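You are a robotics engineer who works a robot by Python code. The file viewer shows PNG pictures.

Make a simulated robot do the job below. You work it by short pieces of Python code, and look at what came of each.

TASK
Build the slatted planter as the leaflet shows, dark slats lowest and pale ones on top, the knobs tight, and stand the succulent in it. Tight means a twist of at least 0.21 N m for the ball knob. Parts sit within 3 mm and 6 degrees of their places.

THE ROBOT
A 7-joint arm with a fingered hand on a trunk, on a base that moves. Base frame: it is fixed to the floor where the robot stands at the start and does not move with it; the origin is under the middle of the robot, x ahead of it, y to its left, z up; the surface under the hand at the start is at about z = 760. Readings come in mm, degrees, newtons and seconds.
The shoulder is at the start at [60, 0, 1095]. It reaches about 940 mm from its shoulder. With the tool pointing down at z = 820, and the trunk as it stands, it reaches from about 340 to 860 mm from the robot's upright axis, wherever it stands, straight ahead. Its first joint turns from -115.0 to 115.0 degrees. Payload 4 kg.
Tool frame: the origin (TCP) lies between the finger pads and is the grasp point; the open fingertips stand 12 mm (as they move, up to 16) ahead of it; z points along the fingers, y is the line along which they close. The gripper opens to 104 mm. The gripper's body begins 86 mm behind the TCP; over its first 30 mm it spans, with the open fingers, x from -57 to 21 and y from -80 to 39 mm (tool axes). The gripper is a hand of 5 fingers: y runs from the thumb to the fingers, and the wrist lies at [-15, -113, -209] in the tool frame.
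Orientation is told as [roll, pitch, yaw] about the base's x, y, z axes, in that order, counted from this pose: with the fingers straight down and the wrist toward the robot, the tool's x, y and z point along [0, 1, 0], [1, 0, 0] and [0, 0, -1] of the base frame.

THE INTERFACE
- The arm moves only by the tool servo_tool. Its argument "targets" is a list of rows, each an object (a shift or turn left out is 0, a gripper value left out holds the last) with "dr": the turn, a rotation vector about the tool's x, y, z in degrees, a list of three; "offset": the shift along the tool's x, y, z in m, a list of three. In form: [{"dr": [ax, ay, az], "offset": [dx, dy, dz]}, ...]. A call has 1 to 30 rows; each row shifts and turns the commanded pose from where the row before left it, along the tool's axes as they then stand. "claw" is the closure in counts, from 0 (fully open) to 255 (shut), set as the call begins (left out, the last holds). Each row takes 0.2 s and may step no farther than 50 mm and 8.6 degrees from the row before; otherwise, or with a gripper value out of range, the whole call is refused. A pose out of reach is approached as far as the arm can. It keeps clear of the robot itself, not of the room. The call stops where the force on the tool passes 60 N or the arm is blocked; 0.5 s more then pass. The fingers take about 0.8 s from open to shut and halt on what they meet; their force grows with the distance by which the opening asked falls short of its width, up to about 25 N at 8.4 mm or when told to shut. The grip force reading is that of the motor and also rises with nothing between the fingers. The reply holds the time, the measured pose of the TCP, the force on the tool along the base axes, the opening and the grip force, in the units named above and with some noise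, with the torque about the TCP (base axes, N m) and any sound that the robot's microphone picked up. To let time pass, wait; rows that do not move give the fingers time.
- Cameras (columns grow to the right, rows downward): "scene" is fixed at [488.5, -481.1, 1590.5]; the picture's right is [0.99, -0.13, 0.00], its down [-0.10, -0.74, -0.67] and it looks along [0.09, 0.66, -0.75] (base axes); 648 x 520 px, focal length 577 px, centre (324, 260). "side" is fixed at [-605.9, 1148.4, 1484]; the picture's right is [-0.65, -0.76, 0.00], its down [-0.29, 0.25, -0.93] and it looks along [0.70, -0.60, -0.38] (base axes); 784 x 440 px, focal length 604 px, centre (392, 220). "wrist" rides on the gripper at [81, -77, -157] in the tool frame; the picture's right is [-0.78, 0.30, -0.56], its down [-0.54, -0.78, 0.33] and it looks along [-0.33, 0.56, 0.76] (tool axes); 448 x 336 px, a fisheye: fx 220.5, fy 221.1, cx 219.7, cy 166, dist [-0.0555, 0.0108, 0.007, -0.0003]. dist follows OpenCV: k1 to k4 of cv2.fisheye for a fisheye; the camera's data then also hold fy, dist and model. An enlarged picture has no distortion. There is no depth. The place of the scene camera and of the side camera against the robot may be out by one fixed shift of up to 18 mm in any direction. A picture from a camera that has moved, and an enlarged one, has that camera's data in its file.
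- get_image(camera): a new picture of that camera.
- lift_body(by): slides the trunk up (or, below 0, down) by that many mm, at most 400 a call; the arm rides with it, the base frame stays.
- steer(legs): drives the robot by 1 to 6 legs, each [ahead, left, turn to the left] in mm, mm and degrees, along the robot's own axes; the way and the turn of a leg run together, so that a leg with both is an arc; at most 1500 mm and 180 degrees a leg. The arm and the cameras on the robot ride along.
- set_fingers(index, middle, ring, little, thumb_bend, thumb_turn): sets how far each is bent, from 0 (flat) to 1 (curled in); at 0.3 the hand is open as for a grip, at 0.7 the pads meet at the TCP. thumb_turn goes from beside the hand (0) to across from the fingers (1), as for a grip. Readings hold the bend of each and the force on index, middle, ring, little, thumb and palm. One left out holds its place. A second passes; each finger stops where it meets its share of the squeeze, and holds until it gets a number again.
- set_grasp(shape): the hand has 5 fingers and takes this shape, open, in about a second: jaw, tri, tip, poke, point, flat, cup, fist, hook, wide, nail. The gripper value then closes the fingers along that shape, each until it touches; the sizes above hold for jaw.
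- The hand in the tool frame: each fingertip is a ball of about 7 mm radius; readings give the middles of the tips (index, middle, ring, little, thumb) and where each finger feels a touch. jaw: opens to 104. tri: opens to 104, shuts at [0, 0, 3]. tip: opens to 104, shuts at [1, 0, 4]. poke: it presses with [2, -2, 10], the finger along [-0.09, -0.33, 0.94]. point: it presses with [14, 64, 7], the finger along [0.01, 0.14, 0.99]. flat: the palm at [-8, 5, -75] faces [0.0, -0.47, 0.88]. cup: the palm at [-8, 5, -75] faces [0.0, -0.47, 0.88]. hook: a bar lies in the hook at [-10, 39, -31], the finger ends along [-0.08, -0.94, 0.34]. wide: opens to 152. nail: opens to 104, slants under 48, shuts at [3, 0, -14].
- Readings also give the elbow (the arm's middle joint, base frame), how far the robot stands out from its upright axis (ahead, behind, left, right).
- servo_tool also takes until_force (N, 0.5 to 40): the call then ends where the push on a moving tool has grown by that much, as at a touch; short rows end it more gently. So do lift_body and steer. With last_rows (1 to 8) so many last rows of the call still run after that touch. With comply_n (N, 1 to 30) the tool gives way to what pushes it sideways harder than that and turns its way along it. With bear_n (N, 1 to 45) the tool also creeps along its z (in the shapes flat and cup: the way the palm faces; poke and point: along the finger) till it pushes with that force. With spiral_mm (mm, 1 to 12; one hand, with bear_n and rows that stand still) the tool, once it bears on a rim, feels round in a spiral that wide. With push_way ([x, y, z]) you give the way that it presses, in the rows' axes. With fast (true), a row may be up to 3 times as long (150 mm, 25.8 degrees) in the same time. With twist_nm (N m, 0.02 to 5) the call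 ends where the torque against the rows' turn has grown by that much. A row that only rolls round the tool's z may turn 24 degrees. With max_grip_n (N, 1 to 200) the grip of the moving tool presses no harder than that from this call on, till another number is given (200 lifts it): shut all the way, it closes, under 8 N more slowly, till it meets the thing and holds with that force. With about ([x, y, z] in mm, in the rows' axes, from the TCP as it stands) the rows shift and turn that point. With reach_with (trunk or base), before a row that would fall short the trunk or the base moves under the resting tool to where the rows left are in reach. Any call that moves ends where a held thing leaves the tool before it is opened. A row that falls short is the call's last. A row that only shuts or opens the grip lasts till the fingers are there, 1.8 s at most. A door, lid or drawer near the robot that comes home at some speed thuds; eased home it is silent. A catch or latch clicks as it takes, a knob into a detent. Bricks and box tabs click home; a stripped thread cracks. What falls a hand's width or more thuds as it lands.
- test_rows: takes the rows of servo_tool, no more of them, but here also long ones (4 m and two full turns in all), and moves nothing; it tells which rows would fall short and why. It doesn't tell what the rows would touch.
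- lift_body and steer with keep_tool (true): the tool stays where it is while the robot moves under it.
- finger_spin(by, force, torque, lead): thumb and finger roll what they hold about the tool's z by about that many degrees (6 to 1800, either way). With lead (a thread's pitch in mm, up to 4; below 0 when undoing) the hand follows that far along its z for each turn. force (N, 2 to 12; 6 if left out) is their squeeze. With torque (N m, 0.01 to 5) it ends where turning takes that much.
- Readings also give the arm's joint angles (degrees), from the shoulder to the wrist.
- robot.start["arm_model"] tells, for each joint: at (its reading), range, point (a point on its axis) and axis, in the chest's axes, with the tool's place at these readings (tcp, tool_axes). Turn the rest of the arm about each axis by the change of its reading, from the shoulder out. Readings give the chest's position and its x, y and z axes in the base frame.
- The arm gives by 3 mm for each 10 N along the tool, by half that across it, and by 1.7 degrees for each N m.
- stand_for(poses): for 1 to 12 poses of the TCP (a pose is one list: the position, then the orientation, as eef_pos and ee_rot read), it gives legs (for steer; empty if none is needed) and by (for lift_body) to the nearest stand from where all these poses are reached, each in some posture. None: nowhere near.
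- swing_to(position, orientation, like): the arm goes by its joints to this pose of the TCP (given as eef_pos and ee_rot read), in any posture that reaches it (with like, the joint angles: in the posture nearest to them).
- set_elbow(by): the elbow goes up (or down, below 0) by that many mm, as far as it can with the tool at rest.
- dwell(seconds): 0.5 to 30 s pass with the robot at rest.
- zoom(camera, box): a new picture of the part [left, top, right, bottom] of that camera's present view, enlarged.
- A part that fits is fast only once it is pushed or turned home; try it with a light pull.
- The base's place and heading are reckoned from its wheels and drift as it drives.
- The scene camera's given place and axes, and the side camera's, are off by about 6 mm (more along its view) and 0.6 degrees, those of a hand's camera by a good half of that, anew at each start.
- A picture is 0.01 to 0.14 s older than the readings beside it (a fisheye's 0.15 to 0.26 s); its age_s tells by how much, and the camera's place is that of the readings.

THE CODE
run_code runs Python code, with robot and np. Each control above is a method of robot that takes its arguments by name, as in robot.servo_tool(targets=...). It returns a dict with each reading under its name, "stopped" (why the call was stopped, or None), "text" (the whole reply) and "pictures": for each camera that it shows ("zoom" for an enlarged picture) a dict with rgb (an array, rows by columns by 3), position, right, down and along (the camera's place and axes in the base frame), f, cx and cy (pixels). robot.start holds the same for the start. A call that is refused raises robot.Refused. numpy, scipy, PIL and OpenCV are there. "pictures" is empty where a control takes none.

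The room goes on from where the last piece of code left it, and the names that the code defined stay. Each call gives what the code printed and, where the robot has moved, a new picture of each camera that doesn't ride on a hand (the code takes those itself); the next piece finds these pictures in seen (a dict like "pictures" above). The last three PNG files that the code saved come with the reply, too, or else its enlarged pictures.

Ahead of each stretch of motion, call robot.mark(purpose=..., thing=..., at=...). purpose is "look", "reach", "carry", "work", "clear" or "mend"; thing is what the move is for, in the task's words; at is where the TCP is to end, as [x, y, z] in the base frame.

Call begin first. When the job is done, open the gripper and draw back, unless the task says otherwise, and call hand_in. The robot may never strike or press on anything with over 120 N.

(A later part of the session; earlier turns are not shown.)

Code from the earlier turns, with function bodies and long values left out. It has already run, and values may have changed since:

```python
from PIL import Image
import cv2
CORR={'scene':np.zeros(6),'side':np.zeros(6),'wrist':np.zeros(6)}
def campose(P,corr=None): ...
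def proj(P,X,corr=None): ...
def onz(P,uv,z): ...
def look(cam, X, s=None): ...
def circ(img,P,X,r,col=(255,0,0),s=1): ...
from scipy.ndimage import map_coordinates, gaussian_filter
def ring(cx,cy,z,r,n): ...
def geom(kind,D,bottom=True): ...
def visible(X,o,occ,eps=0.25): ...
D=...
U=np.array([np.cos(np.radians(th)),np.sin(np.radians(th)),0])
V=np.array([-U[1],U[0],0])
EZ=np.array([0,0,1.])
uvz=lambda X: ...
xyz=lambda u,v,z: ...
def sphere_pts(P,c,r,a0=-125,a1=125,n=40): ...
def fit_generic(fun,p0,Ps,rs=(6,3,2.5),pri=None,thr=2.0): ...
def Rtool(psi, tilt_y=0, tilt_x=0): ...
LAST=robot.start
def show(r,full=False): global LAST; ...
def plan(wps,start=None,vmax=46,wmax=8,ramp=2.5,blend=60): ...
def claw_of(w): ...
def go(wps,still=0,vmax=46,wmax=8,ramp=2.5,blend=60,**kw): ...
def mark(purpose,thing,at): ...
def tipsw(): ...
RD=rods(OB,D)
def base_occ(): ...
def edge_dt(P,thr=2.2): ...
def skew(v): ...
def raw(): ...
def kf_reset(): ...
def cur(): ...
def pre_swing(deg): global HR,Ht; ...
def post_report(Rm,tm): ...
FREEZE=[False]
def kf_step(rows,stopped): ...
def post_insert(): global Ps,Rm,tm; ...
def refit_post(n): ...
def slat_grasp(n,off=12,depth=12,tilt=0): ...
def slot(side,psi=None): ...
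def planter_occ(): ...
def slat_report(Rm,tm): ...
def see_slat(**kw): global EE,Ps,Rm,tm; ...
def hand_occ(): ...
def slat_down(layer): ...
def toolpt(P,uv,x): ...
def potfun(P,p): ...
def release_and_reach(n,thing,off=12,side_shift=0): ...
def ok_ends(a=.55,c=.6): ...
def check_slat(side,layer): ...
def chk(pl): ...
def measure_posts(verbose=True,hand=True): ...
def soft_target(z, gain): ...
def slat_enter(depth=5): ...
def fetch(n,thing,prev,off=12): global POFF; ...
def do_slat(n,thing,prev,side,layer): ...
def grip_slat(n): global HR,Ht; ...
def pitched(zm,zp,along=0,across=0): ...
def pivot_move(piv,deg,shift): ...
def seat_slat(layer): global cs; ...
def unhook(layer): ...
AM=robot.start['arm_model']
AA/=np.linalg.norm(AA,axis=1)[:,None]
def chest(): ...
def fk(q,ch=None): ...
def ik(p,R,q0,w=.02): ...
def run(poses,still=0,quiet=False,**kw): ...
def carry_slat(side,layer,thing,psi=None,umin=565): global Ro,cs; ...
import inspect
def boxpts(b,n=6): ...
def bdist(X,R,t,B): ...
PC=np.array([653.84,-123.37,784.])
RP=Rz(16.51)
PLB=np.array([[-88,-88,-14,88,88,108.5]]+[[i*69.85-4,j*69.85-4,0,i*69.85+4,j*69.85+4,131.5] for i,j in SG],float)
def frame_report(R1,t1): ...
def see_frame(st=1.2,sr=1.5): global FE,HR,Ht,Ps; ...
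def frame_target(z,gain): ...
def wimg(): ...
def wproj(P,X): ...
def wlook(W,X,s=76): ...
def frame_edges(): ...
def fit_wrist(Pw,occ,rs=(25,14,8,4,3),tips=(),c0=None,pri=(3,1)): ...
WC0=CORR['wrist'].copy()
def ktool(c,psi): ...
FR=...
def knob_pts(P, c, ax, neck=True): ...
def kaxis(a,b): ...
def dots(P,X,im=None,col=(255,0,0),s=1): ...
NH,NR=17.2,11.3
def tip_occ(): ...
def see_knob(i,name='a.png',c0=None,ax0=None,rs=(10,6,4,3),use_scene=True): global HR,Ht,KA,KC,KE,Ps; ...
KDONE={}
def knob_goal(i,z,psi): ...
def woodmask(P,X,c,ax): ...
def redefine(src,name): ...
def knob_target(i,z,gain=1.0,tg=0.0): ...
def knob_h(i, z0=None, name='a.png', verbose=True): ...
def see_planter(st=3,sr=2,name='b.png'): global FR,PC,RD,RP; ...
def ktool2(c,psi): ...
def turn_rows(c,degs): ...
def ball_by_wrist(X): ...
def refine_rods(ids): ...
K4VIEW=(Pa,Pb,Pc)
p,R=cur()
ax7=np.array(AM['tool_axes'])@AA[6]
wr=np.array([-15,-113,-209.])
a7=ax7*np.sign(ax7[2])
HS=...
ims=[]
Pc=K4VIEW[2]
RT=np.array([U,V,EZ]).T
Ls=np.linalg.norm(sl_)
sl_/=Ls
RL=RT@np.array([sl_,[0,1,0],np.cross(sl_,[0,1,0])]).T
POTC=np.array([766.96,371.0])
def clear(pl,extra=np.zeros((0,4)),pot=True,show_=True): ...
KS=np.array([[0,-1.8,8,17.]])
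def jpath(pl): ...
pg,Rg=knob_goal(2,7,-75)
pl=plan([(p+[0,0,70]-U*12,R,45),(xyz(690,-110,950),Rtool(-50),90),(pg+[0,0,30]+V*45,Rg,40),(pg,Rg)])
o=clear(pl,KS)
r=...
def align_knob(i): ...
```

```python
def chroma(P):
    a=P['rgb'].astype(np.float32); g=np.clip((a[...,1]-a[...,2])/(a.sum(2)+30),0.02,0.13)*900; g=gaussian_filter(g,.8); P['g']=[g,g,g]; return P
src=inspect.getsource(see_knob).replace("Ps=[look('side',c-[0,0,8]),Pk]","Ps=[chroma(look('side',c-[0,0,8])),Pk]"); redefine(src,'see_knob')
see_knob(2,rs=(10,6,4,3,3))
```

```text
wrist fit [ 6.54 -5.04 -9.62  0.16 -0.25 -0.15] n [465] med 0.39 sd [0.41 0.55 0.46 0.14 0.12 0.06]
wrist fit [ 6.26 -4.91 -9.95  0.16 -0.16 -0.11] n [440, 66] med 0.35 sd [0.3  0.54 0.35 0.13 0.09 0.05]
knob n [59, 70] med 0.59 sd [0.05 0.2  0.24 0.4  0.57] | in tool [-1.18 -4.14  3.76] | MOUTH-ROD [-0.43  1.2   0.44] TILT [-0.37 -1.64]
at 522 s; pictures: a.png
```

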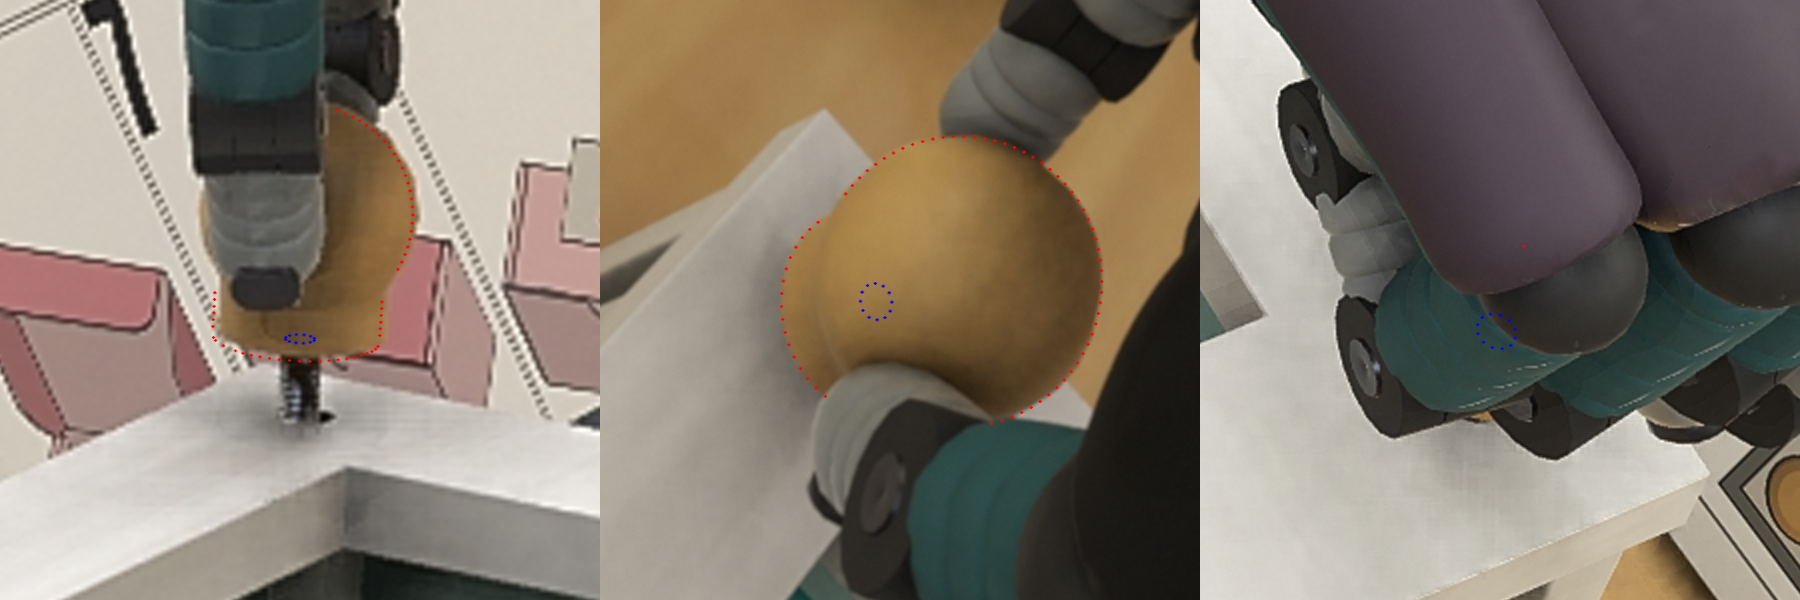

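```python
W=wimg(); print(W['position'],raw()[0]+raw()[1]@[81,-77,-157]); Pb=wlook(W,(FR[1]+RD[2])/2,230); Pk=wlook(W,KC-[0,0,22],90)
X,T=frame_edges(); oc=[(*FR,geom('frame',D)[1])]
ims=[]
for P in(Pb,Pk):
    v=visible(X,campose(P)[0],oc); ims.append(dots(P,X[v],s=2))
Image.fromarray(np.hstack(ims)).save('a.png')
P=look('side',RD[2]+[0,0,5]); im=dots(P,np.vstack([knob_pts(P,RD[2]+[0,0,NH+1.2],EZ)[0],ring(*RD[2][:2],905,3.0,12)[:,:3]]),s=6); u=(proj(P,RD[2]+[0,0,8])[0]*6).astype(int); Image.fromarray(im[u[1]-300:u[1]+300,u[0]-300:u[0]+300]).save('b.png')
```

```text
[ 762.   -64.2 1095.1] [ 763.72  -62.96 1094.2 ]
at 522 s; pictures: a.png, b.png
```

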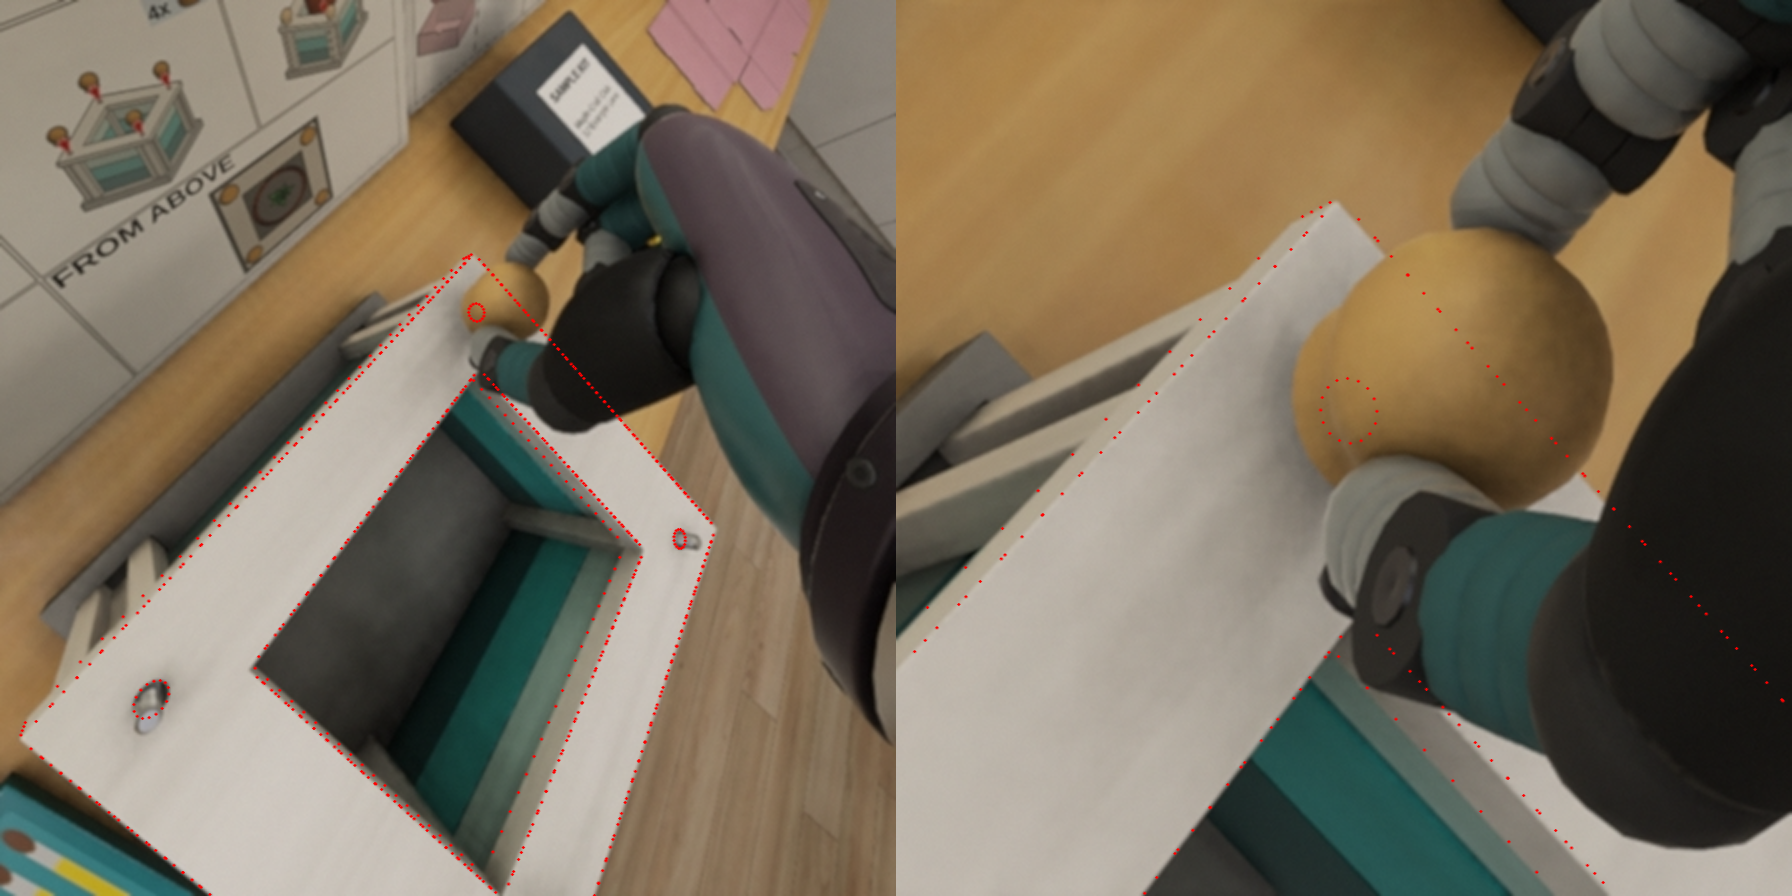

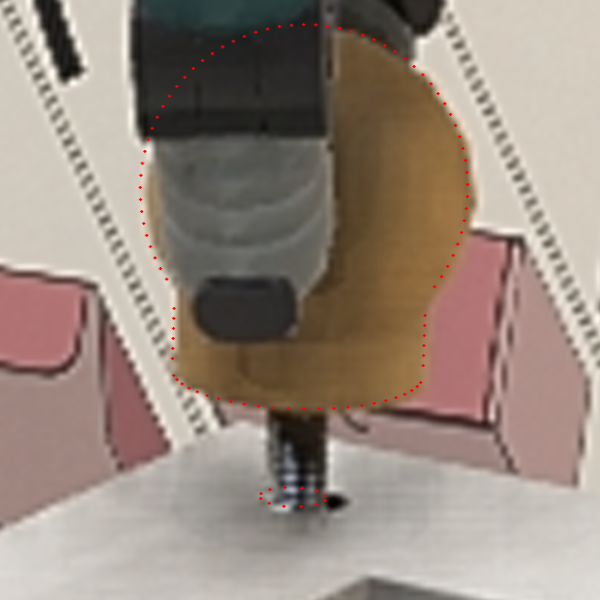

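```python
p,R=cur(); r=run([(p+[.3,-.35,-z],R) for z in(1.2,2.4,3.7,5,6.3,7.6,8.9)],until_force=2.5)
src=inspect.getsource(knob_h).replace("P=look('side',RD[i]+[0,0,5]);","P=chroma(look('side',RD[i]+[0,0,5]));"); redefine(src,'knob_h')
g,c,_=knob_h(2); p,R=raw(); print('ball in tool (raw)',R.T@(c-p))
```

```text
t 523.8 uvz [ 646.28 -402.6   928.4 ] rot [0.1, 0.3, -56.3] F [-0.3, -1.0, 1.0] T [-0.02, 0.02, -0.02] w 25.0 ff [7.5, 0.0, 0.1, 0.0, 6.9, 0.1] stop None
   n 7 err [0. 0. 0.] [0. 0. 0.] raw [-0.38  0.98  0.39] J [6.7, 47.3, -9.5, 76.8, -33.8, 33.5, 69.5] chest z 1094.7
knob C xy [0.07 0.05] GAP 4.0 tilt [-0.44  1.  ] n [62] med 0.23
ball in tool (raw) [-1.31 -2.67  2.77]
at 524 s; pictures: scene, side, a.png
```

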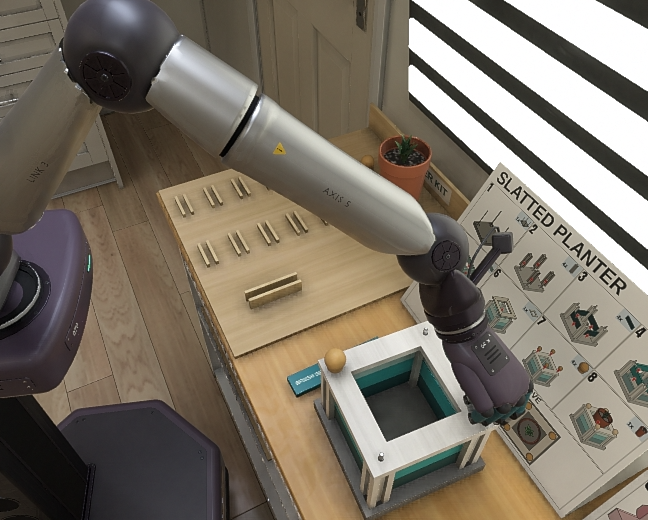

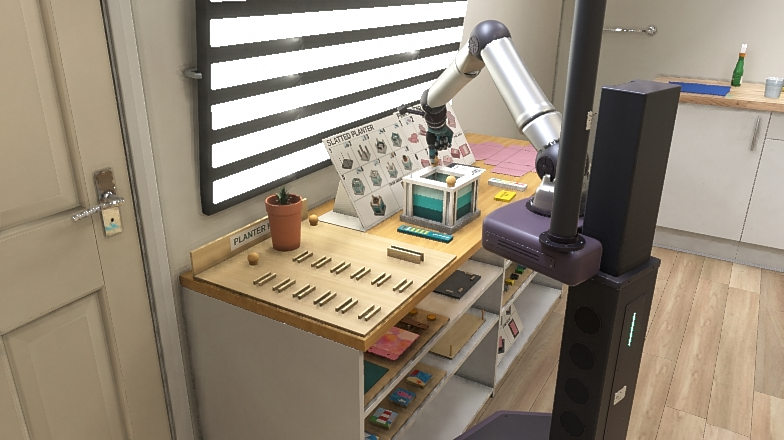

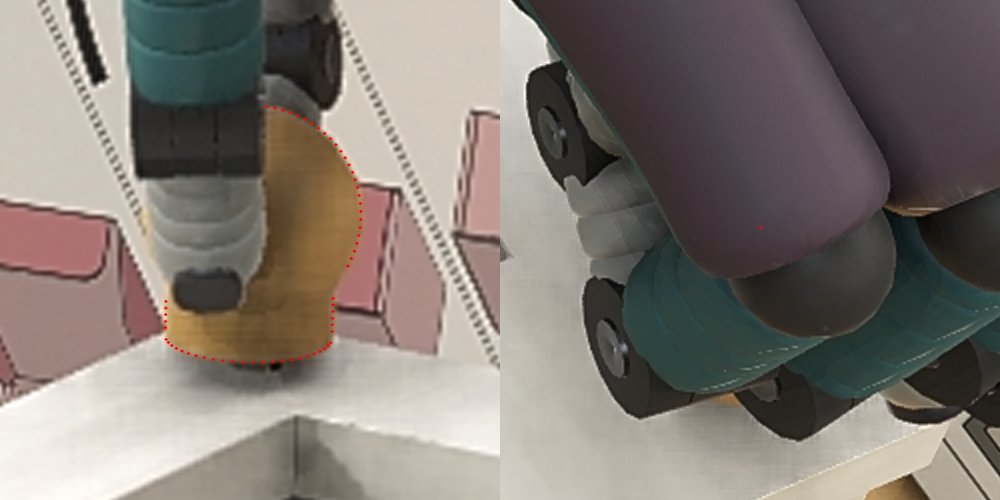

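```python
mark('work','ball knob',raw()[0]-[0,0,4])
r=robot.finger_spin(by=1080,force=6,lead=1.1); show(r); print([l for l in r['text'].split('\n') if 'roll' in l or 'stroke' in l or 'stop' in l]); kf_reset()
g,c,_=knob_h(2); p,R=raw(); print('ball in tool (raw)',R.T@(c-p))
```

```text
t 575.4 uvz [ 645.87 -402.57  925.9 ] rot [0.1, 0.3, -56.3] F [-0.4, 0.3, -0.6] T [-0.04, 0.02, -0.04] w 33.8 ff [0.1, 0.0, 0.0, 0.0, 0.1, 0.1] stop None
['fingers rolled: 1078.0', 'strokes: 26']
knob C xy [ 0.03 -0.02] GAP 0.99 tilt [ 0.27 -0.06] n [70] med 0.24
ball in tool (raw) [-1.   -2.49  3.29]
at 575 s; pictures: scene, side, a.png
```

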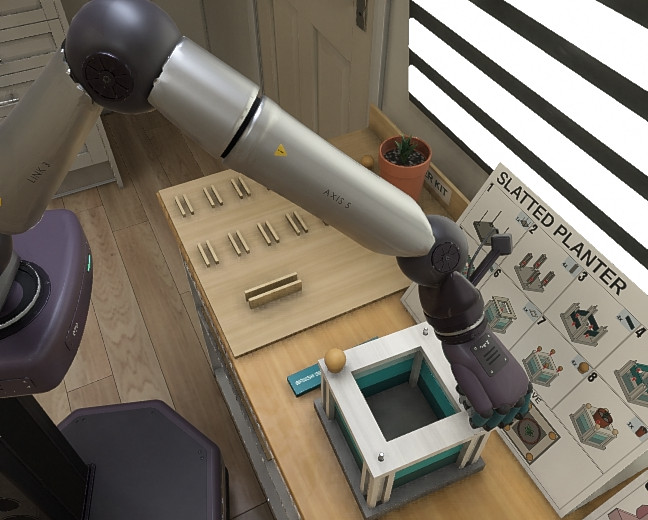

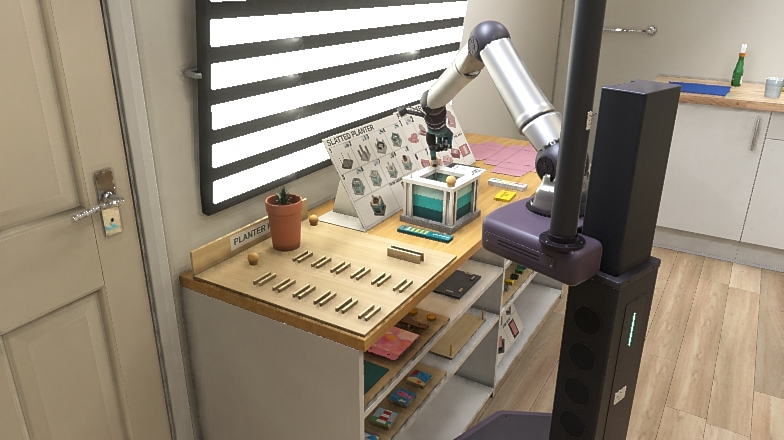

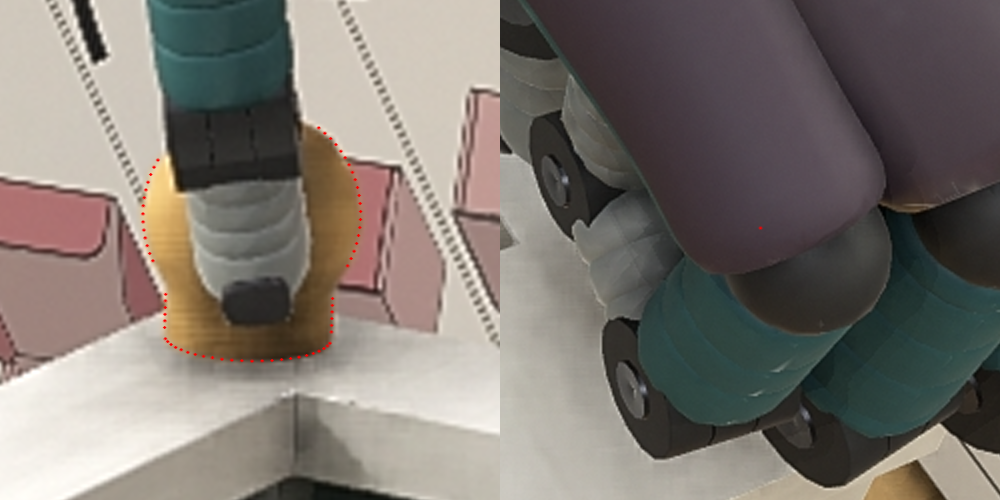

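```python
r=robot.finger_spin(by=500,force=6,lead=1.0); show(r); print([l for l in r['text'].split('\n') if 'roll' in l or 'stroke' in l or 'stop' in l]); kf_reset()
g,c,_=knob_h(2); p,R=raw(); print('ball in tool (raw)',R.T@(c-p),r['fingertips'][0],r['fingertips'][4])
```

```text
t 617.7 uvz [ 642.73 -408.36  926.3 ] rot [0.5, 0.1, -60.2] F [0.1, 1.2, 0.4] T [0.04, -0.01, 0.01] w 35.7 ff [0.0, 0.0, 0.0, 0.1, 1.0, 0.0] stop None
['fingers rolled: 500.0', 'strokes: 13']
knob C xy [0.1  0.05] GAP 0.11 tilt [ 0.95 -0.12] n [61] med 0.29
ball in tool (raw) [ 3.08 -7.55  4.59] [-0.2, 25.0, 4.1] [0.1, -25.7, 3.0]
at 618 s; pictures: scene, side, a.png
```

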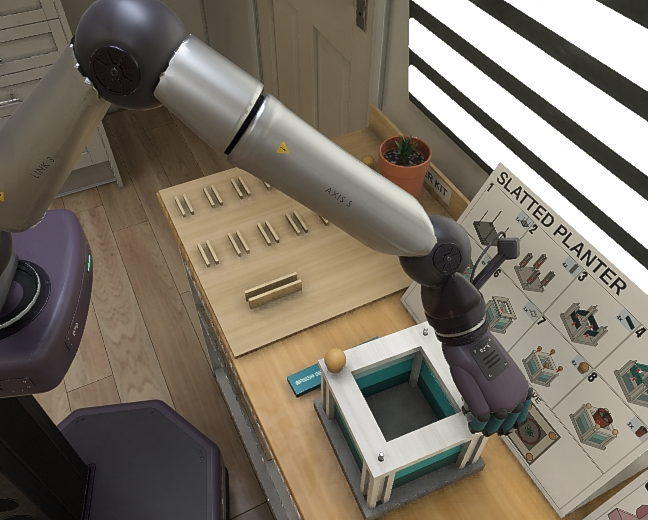

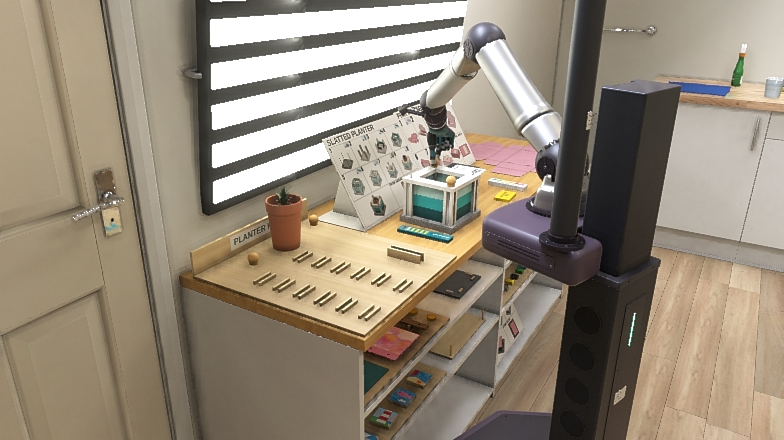

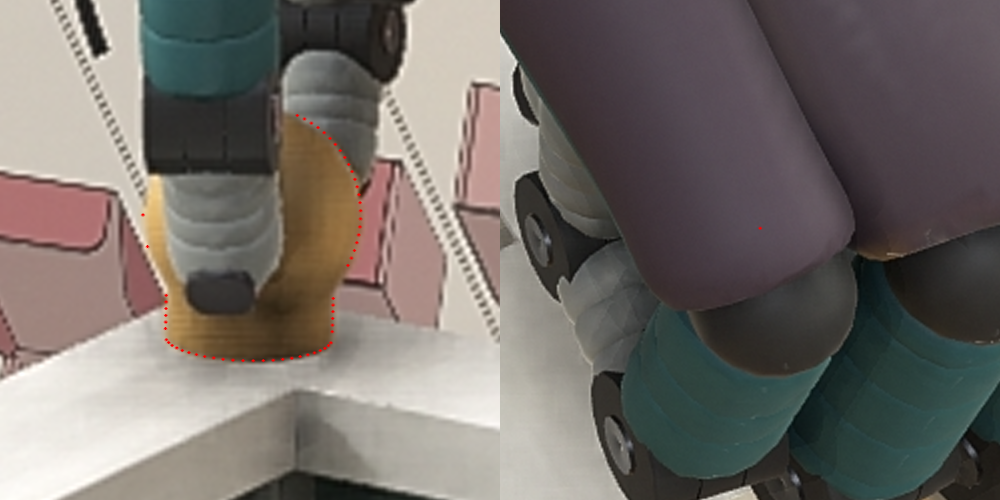

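```python
KON=[0,2]; see_planter(1.5,1,'a.png')
g,c,_=knob_h(2,0,name=None); cC=c.copy()
W=wimg(); CORR['wrist']=WC0.copy(); P=wlook(W,cC,90); im=dots(P,knob_pts(P,cC,EZ)[0]); circ(im,P,tipsw()[[0,4]],7,col=(255,255,0),s=1); Image.fromarray(im).save('b.png')
print(r['text'])
```

```text
fit frame n [91, 56, 34, 114, 292, 291] inl 850 med 0.27 dt [-0.02 -0.06  0.08] dR [-0.04 -0.01 -0.01] sd [0.02 0.02 0.02 0.02 0.02 0.02]
frame moved [ 0.07 -0.04 -0.18] [-0.01 -0.    0.02] cost 0.16032638345581146
knob C xy [ 0.04 -0.01] GAP 0.12 tilt [ 0.71 -0.15] n [64] med 0.28
time_s: 617.7
eef_pos: [740.2, -178.8, 926.3]
ee_rot: [0.5, 0.1, -60.2]
wrist_force: [0.1, 1.2, 0.4]
mean force: [-0.57, 0.29, -0.04]
ft_torque: [0.04, -0.01, 0.01]
width: 35.7
grasp_force: 0.0
shape: tip
bend: [0.55, 0.93, 0.95, 0.97, 0.56, 1.0]
finger forces: [0.0, 0.0, 0.0, 0.1, 1.0, 0.0]
fingertips: [[-0.2, 25.0, 4.1], [-7.9, -4.0, -47.5], [-24.6, -6.9, -55.0], [-36.8, -8.1, -62.0], [0.1, -25.7, 3.0]]
touch: [-, -, -, -, [-0.3, -19.6, 4.2]]
joint angles: [4.0, 48.5, -14.1, 76.1, -30.0, 34.1, 71.1]
elbow: [393.9, 14.2, 1325.4]
trunk travel left (down, up): [-675.0, 315.0]
robot x, y, heading: [71.0, 35.2, -0.0]
stands out: [708.0, 276.0, 276.0, 276.0]
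chest position: [72.7, 33.0, 1094.7]
chest axes: [[1.0, -0.0019, -0.0019], [0.0019, 1.0, -0.0003], [0.0019, 0.0003, 1.0]]
fingers rolled: 500.0
strokes: 13
at 618 s; pictures: a.png, b.png
```

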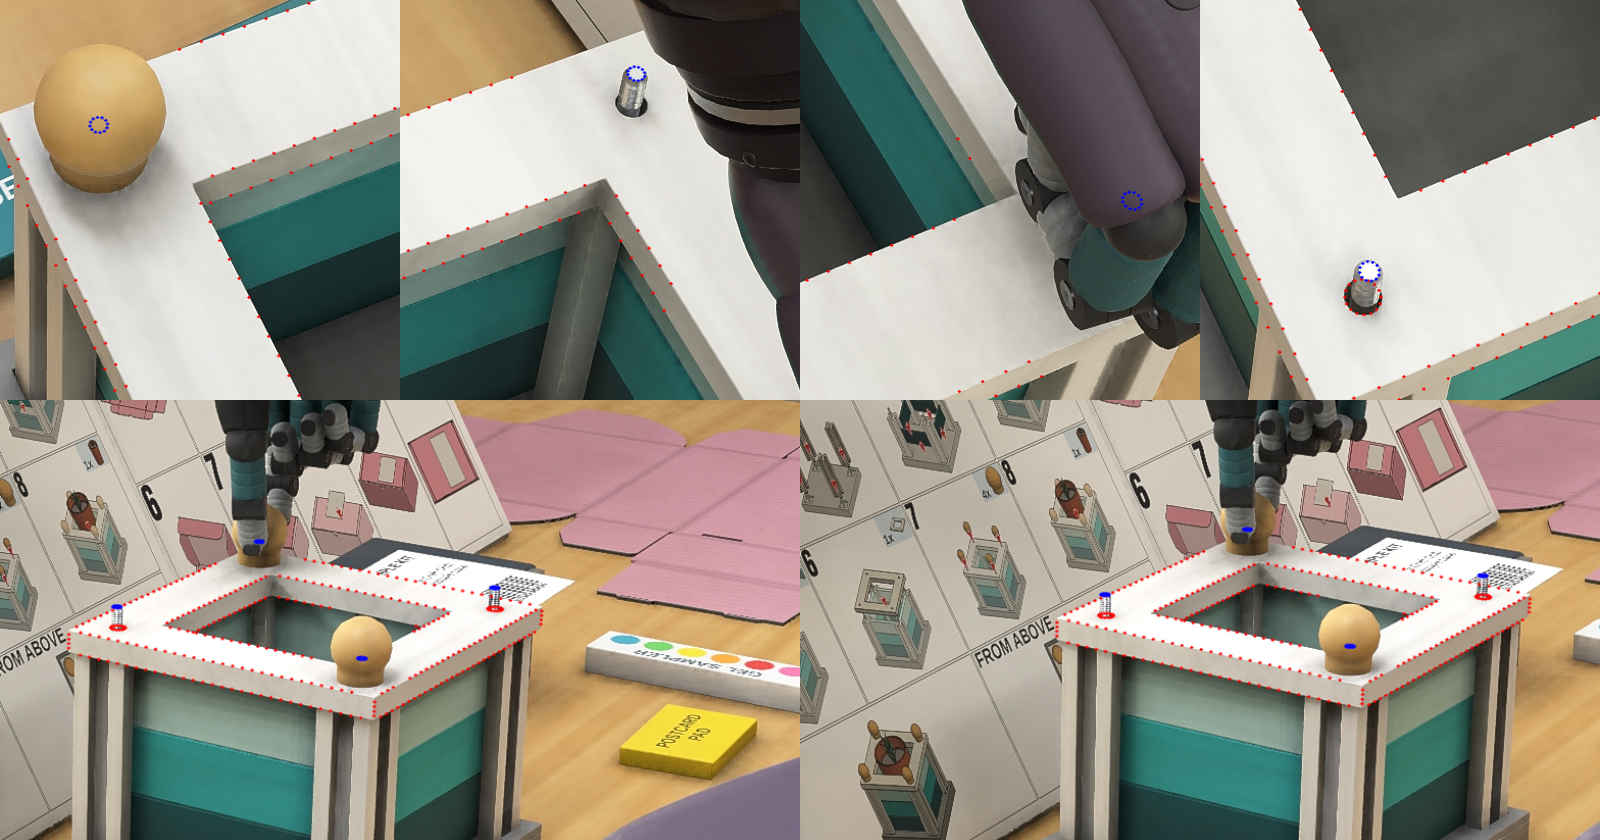

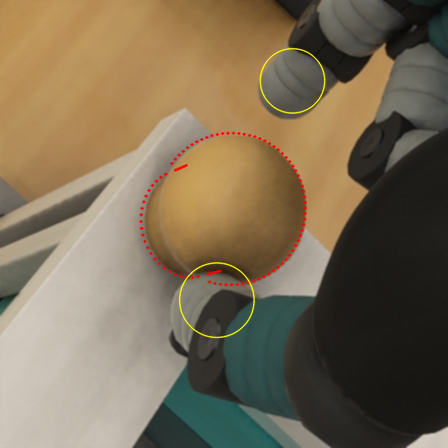

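```python
def psi_now(): y=cur()[1][:,1]; return np.degrees(np.arctan2(y@V,y@U))
def ball_in_hand(c):
    W=wimg(); CORR['wrist']=WC0.copy(); P=wlook(W,c,90)
    q,n,e=fit_generic(lambda P,q:sphere_pts(P,np.r_[q[:2],c[2]],14.7,-100,100),c[:2],[P],rs=(16,10,5,3))
    o=np.array(W['position']); Rt=W['Rt']; b=Rt.T@(np.r_[q,c[2]]-o)+[81,-77,-157]; print('ball in hand by wrist',b,round(e,2),'raw',raw()[1].T@(c-raw()[0])); return b
def tighten(c,goal=0.30,maxdeg=70):
    tot=0
    while tot<maxdeg:
        tz=LAST['ft_torque'][2]; st=4 if tz<.1 else 2.5; n=5 if tz<.1 else 4
        y0=LAST['ee_rot'][2]; r=run(turn_rows(c,st*np.arange(1,n+1)),twist_nm=max(.04,goal-tz),quiet=True); tot+=y0-r['ee_rot'][2]
        if r['stopped']: kf_reset()
        if r['ft_torque'][2]>goal-.025 or np.hypot(*r['wrist_force'][:2])>7 or r['width']<15: break
    print('turned',round(tot,1),'twist',r['ft_torque'][2]); return r
FREEZE[0]=False; pa,Ra=ktool2(cC,-77); mark('mend','ball knob',pa)
go([(pa,Ra)],vmax=4,claw=claw_of(42)); b=ball_in_hand(cC)
```

```text
t 619.1 uvz [ 644.88 -400.54  923.8 ] rot [0.0, 0.3, -58.4] F [0.5, -0.4, -1.3] T [0.0, -0.03, -0.02] w 41.6 ff [0.0, 0.0, 0.0, 0.0, 0.0, 0.1] stop None
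   n 5 err [-0.12  0.68 -0.47] [ 0.13  0.08 -0.12] raw [-0.26  1.34 -0.95] J [3.8, 48.2, -13.5, 76.8, -30.4, 33.4, 69.8] chest z 1094.7
ball in hand by wrist [ 0.86 -1.53  1.15] 0.48 raw [-0.49 -0.21  2.05]
at 619 s; pictures: scene, side, 1089_zoom.png
```

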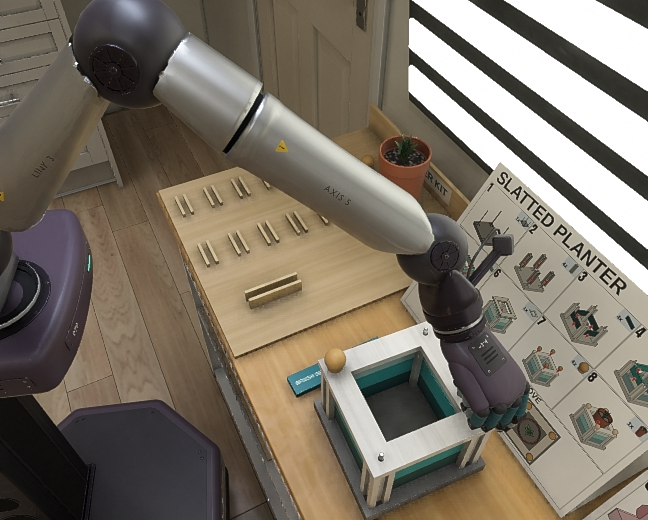

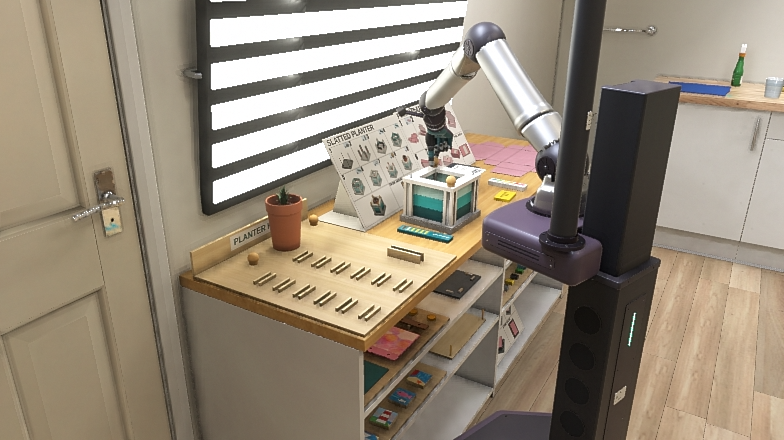

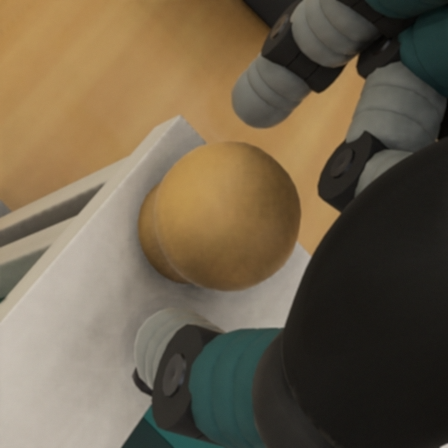

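```python
mark('work','ball knob',cur()[0]); FREEZE[0]=True
r=run([],still=5,claw=255,max_grip_n=200); print(r['touch'][0],r['touch'][4])
r=tighten(cC,0.31,60); print(r['touch'][0],r['touch'][4]); g,c,_=knob_h(2,0)
```

```text
t 621.3 uvz [ 648.13 -400.59  922.7 ] rot [-0.1, 0.0, -57.8] F [4.5, 1.1, 0.7] T [0.08, 0.02, 0.12] w 20.5 ff [24.7, 0.1, 0.0, 0.1, 21.3, 0.0] stop None
[-1.1, 16.4, 3.0] [-2.5, -12.6, 2.6]
t 622.5 uvz [ 647.33 -402.64  923.8 ] rot [0.2, 0.0, -67.5] F [6.9, -3.9, 0.3] T [0.05, 0.0, 0.19] w 20.4 ff [26.5, 0.0, 0.0, 0.0, 19.9, 0.1] stop None
turned 9.7 twist 0.19
[-1.8, 15.4, 4.0] [-3.2, -11.1, 3.0]
knob C xy [-1.49 -2.88] GAP -0.39 tilt [ -7.25 -10.84] n [51, 10] med 0.3
at 622 s; pictures: scene, side, a.png
```

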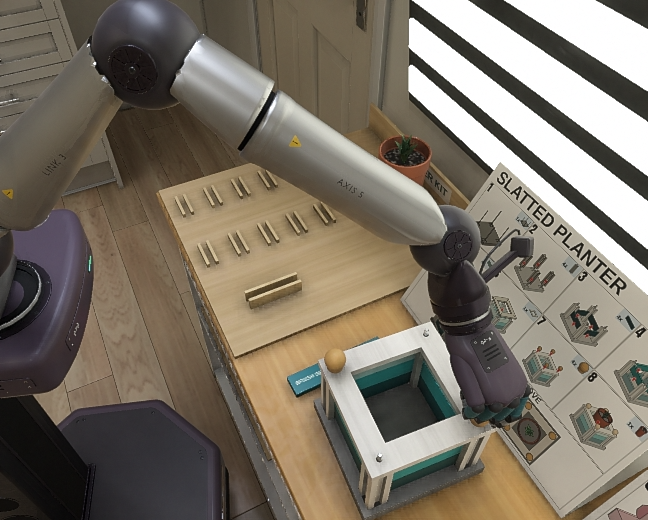

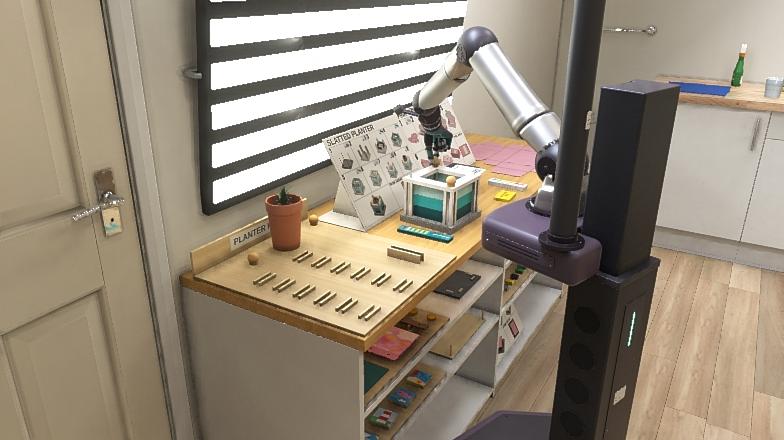

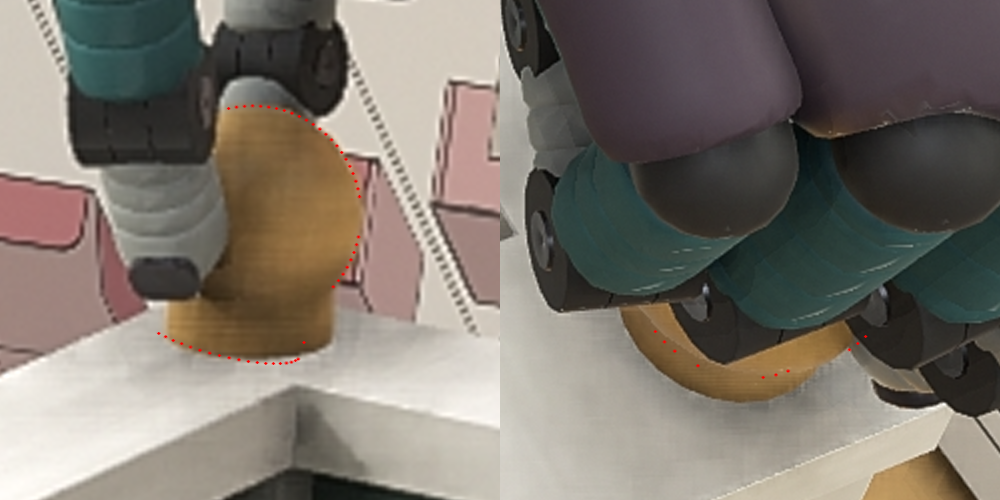

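```python
RDp=RD.copy(); see_planter(3,2,'a.png'); print(RD-RDp)
g,c,_=knob_h(2,0,name='c.png'); cC=c.copy(); b=ball_in_hand(cC); print(LAST['fingertips'][0],LAST['fingertips'][4],'F in tool',raw()[1].T@LAST['wrist_force'])
W=wimg(); CORR['wrist']=WC0.copy(); P=wlook(W,cC,90); im=dots(P,knob_pts(P,cC,EZ)[0]); circ(im,P,tipsw()[[0,4]],7,col=(255,255,0),s=1); Image.fromarray(im).save('b.png')
```

```text
fit frame n [89, 80, 45, 115, 291, 292] inl 889 med 0.27 dt [-0.04 -0.07  0.02] dR [-0.03  0.   -0.04] sd [0.02 0.02 0.02 0.02 0.02 0.02]
frame moved [-0.91 -1.39 -0.19] [ 0.   -0.01 -0.92] cost 0.1722092060651865
[[-0.11 -0.02  0.  ]
 [ 0.47 -2.2   0.  ]
 [-1.7  -2.77  0.  ]
 [-2.27 -0.6   0.  ]]
knob C xy [ 0.21 -0.11] GAP -0.15 tilt [ 1.79 -0.03] n [70, 20] med 0.32
ball in hand by wrist [-5.76  0.72  3.01] 0.42 raw [-5.34 -0.33  2.29]
[0.2, 19.3, 3.6] [-1.5, -14.2, 1.9] F in tool [ 4.88  6.24 -0.28]
at 622 s; pictures: a.png, c.png, b.png
```

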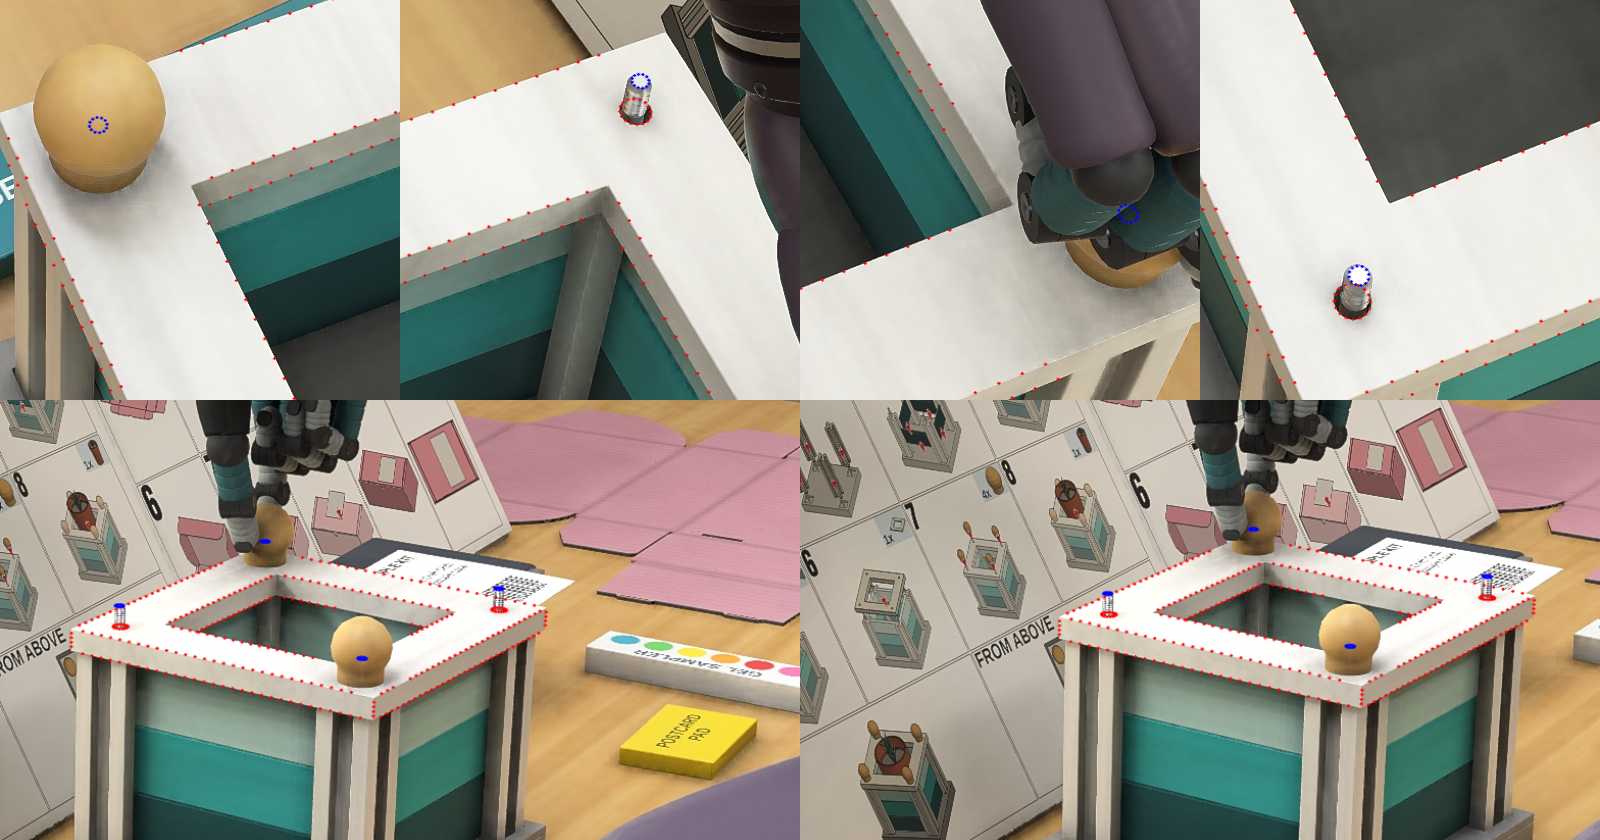

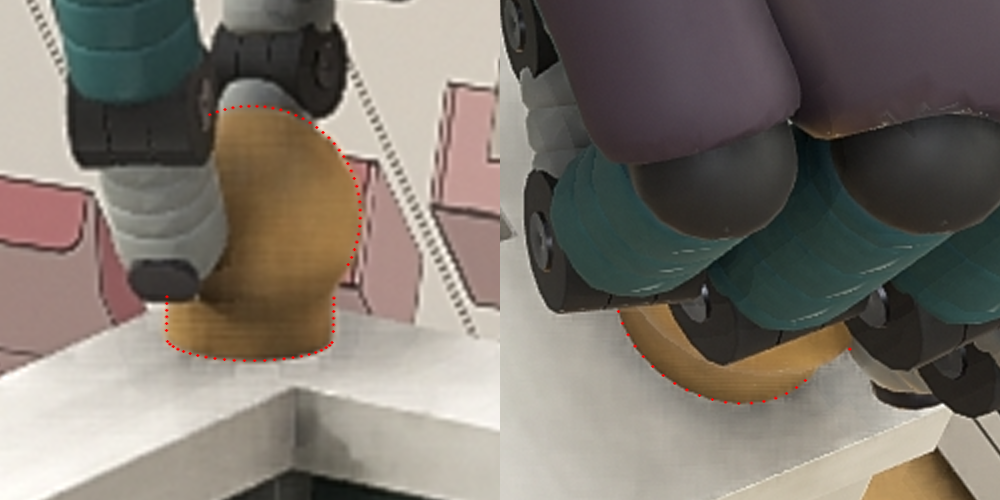

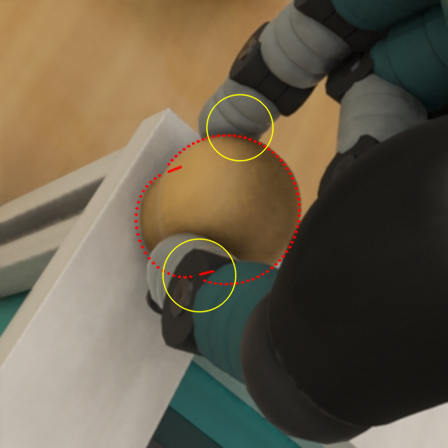

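```python
mark('mend','ball knob',ktool2(cC,-80)[0])
show(robot.set_grasp(shape='tri')); FREEZE[0]=False; kf_reset()
KG3=np.array([0,-1.0,3.4])
def ktool3(c,psi): R=Rtool(psi); return np.array(c)-R@KG3,R
g,c,_=knob_h(2,0,name=None); cC=c.copy()
go([ktool3(cC,-80)],vmax=4,wmax=3,claw=claw_of(44)); b=ball_in_hand(cC)
W=wimg(); CORR['wrist']=WC0.copy(); P=wlook(W,cC,90); im=dots(P,knob_pts(P,cC,EZ)[0]); circ(im,P,tipsw()[[0,1,4]],7,col=(255,255,0),s=1); Image.fromarray(im).save('b.png')
```

```text
t 623.4 uvz [ 644.83 -397.56  925.8 ] rot [-0.2, -0.1, -68.2] F [0.3, 0.2, -0.9] T [0.0, 0.0, -0.02] w 90.1 ff [0.0, 0.1, 0.0, 0.0, 0.1, 0.1] stop None
knob C xy [-0.09 -0.15] GAP -0.04 tilt [ 0.29 -0.08] n [92, 21] med 0.33
t 625.2 uvz [ 642.33 -407.7   922.6 ] rot [0.1, 0.4, -61.0] F [-0.4, -0.5, -0.4] T [0.02, 0.02, -0.01] w 43.9 ff [0.0, 0.1, 0.0, 0.1, 0.1, 0.0] stop None
   n 5 err [ 0.9  -1.89 -1.22] [0.2  0.05 0.08] raw [ 1.78 -3.75 -2.4 ] J [3.6, 48.9, -14.5, 75.7, -29.3, 35.0, 71.1] chest z 1095.3
ball in hand by wrist [ 2.01 -4.79  0.76] 0.37 raw [ 0.26 -5.14  1.04]
at 625 s; pictures: scene, side, b.png
```

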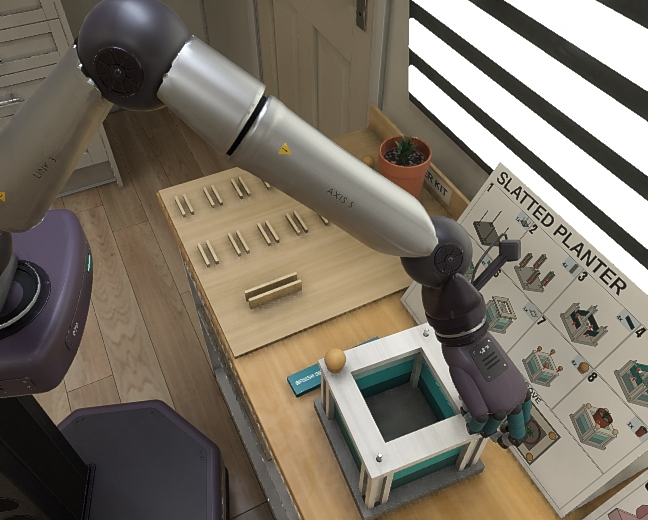

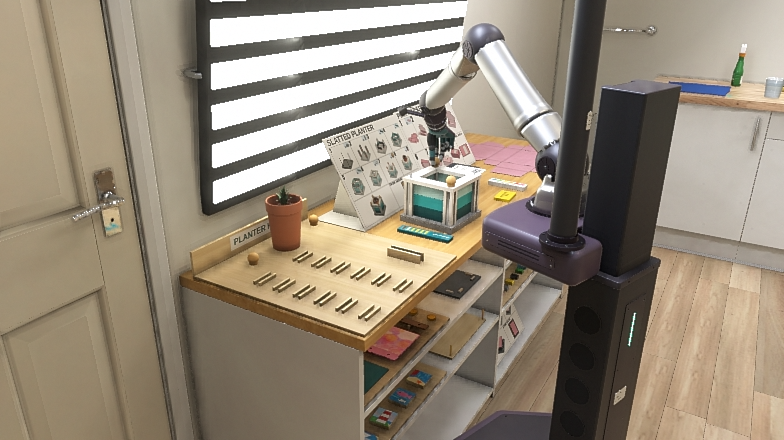

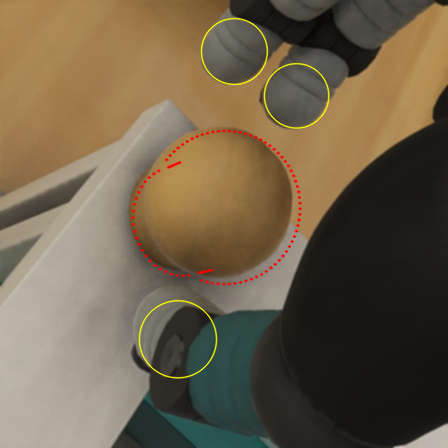

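```python
FREEZE[0]=True; kf_reset(); p,R=cur()
go([(p+R@(np.array([1.1,-3.9,-2.4])*.8),R)],vmax=3); b=ball_in_hand(cC)
```

```text
t 626.4 uvz [ 642.58 -403.87  924.2 ] rot [0.1, 0.3, -61.0] F [-0.2, -0.4, 0.0] T [-0.02, -0.02, 0.0] w 43.9 ff [0.1, 0.0, 0.0, 0.0, 0.0, 0.1] stop None
   n 4 err [0. 0. 0.] [-0. -0.  0.] raw [-0.26  0.56 -0.34] J [3.1, 48.6, -14.7, 76.1, -29.3, 35.1, 71.5] chest z 1095.3
ball in hand by wrist [0.57 0.05 3.56] 0.33 raw [-0.66 -1.41  2.61]
at 626 s; pictures: scene, side, 1119_zoom.png
```

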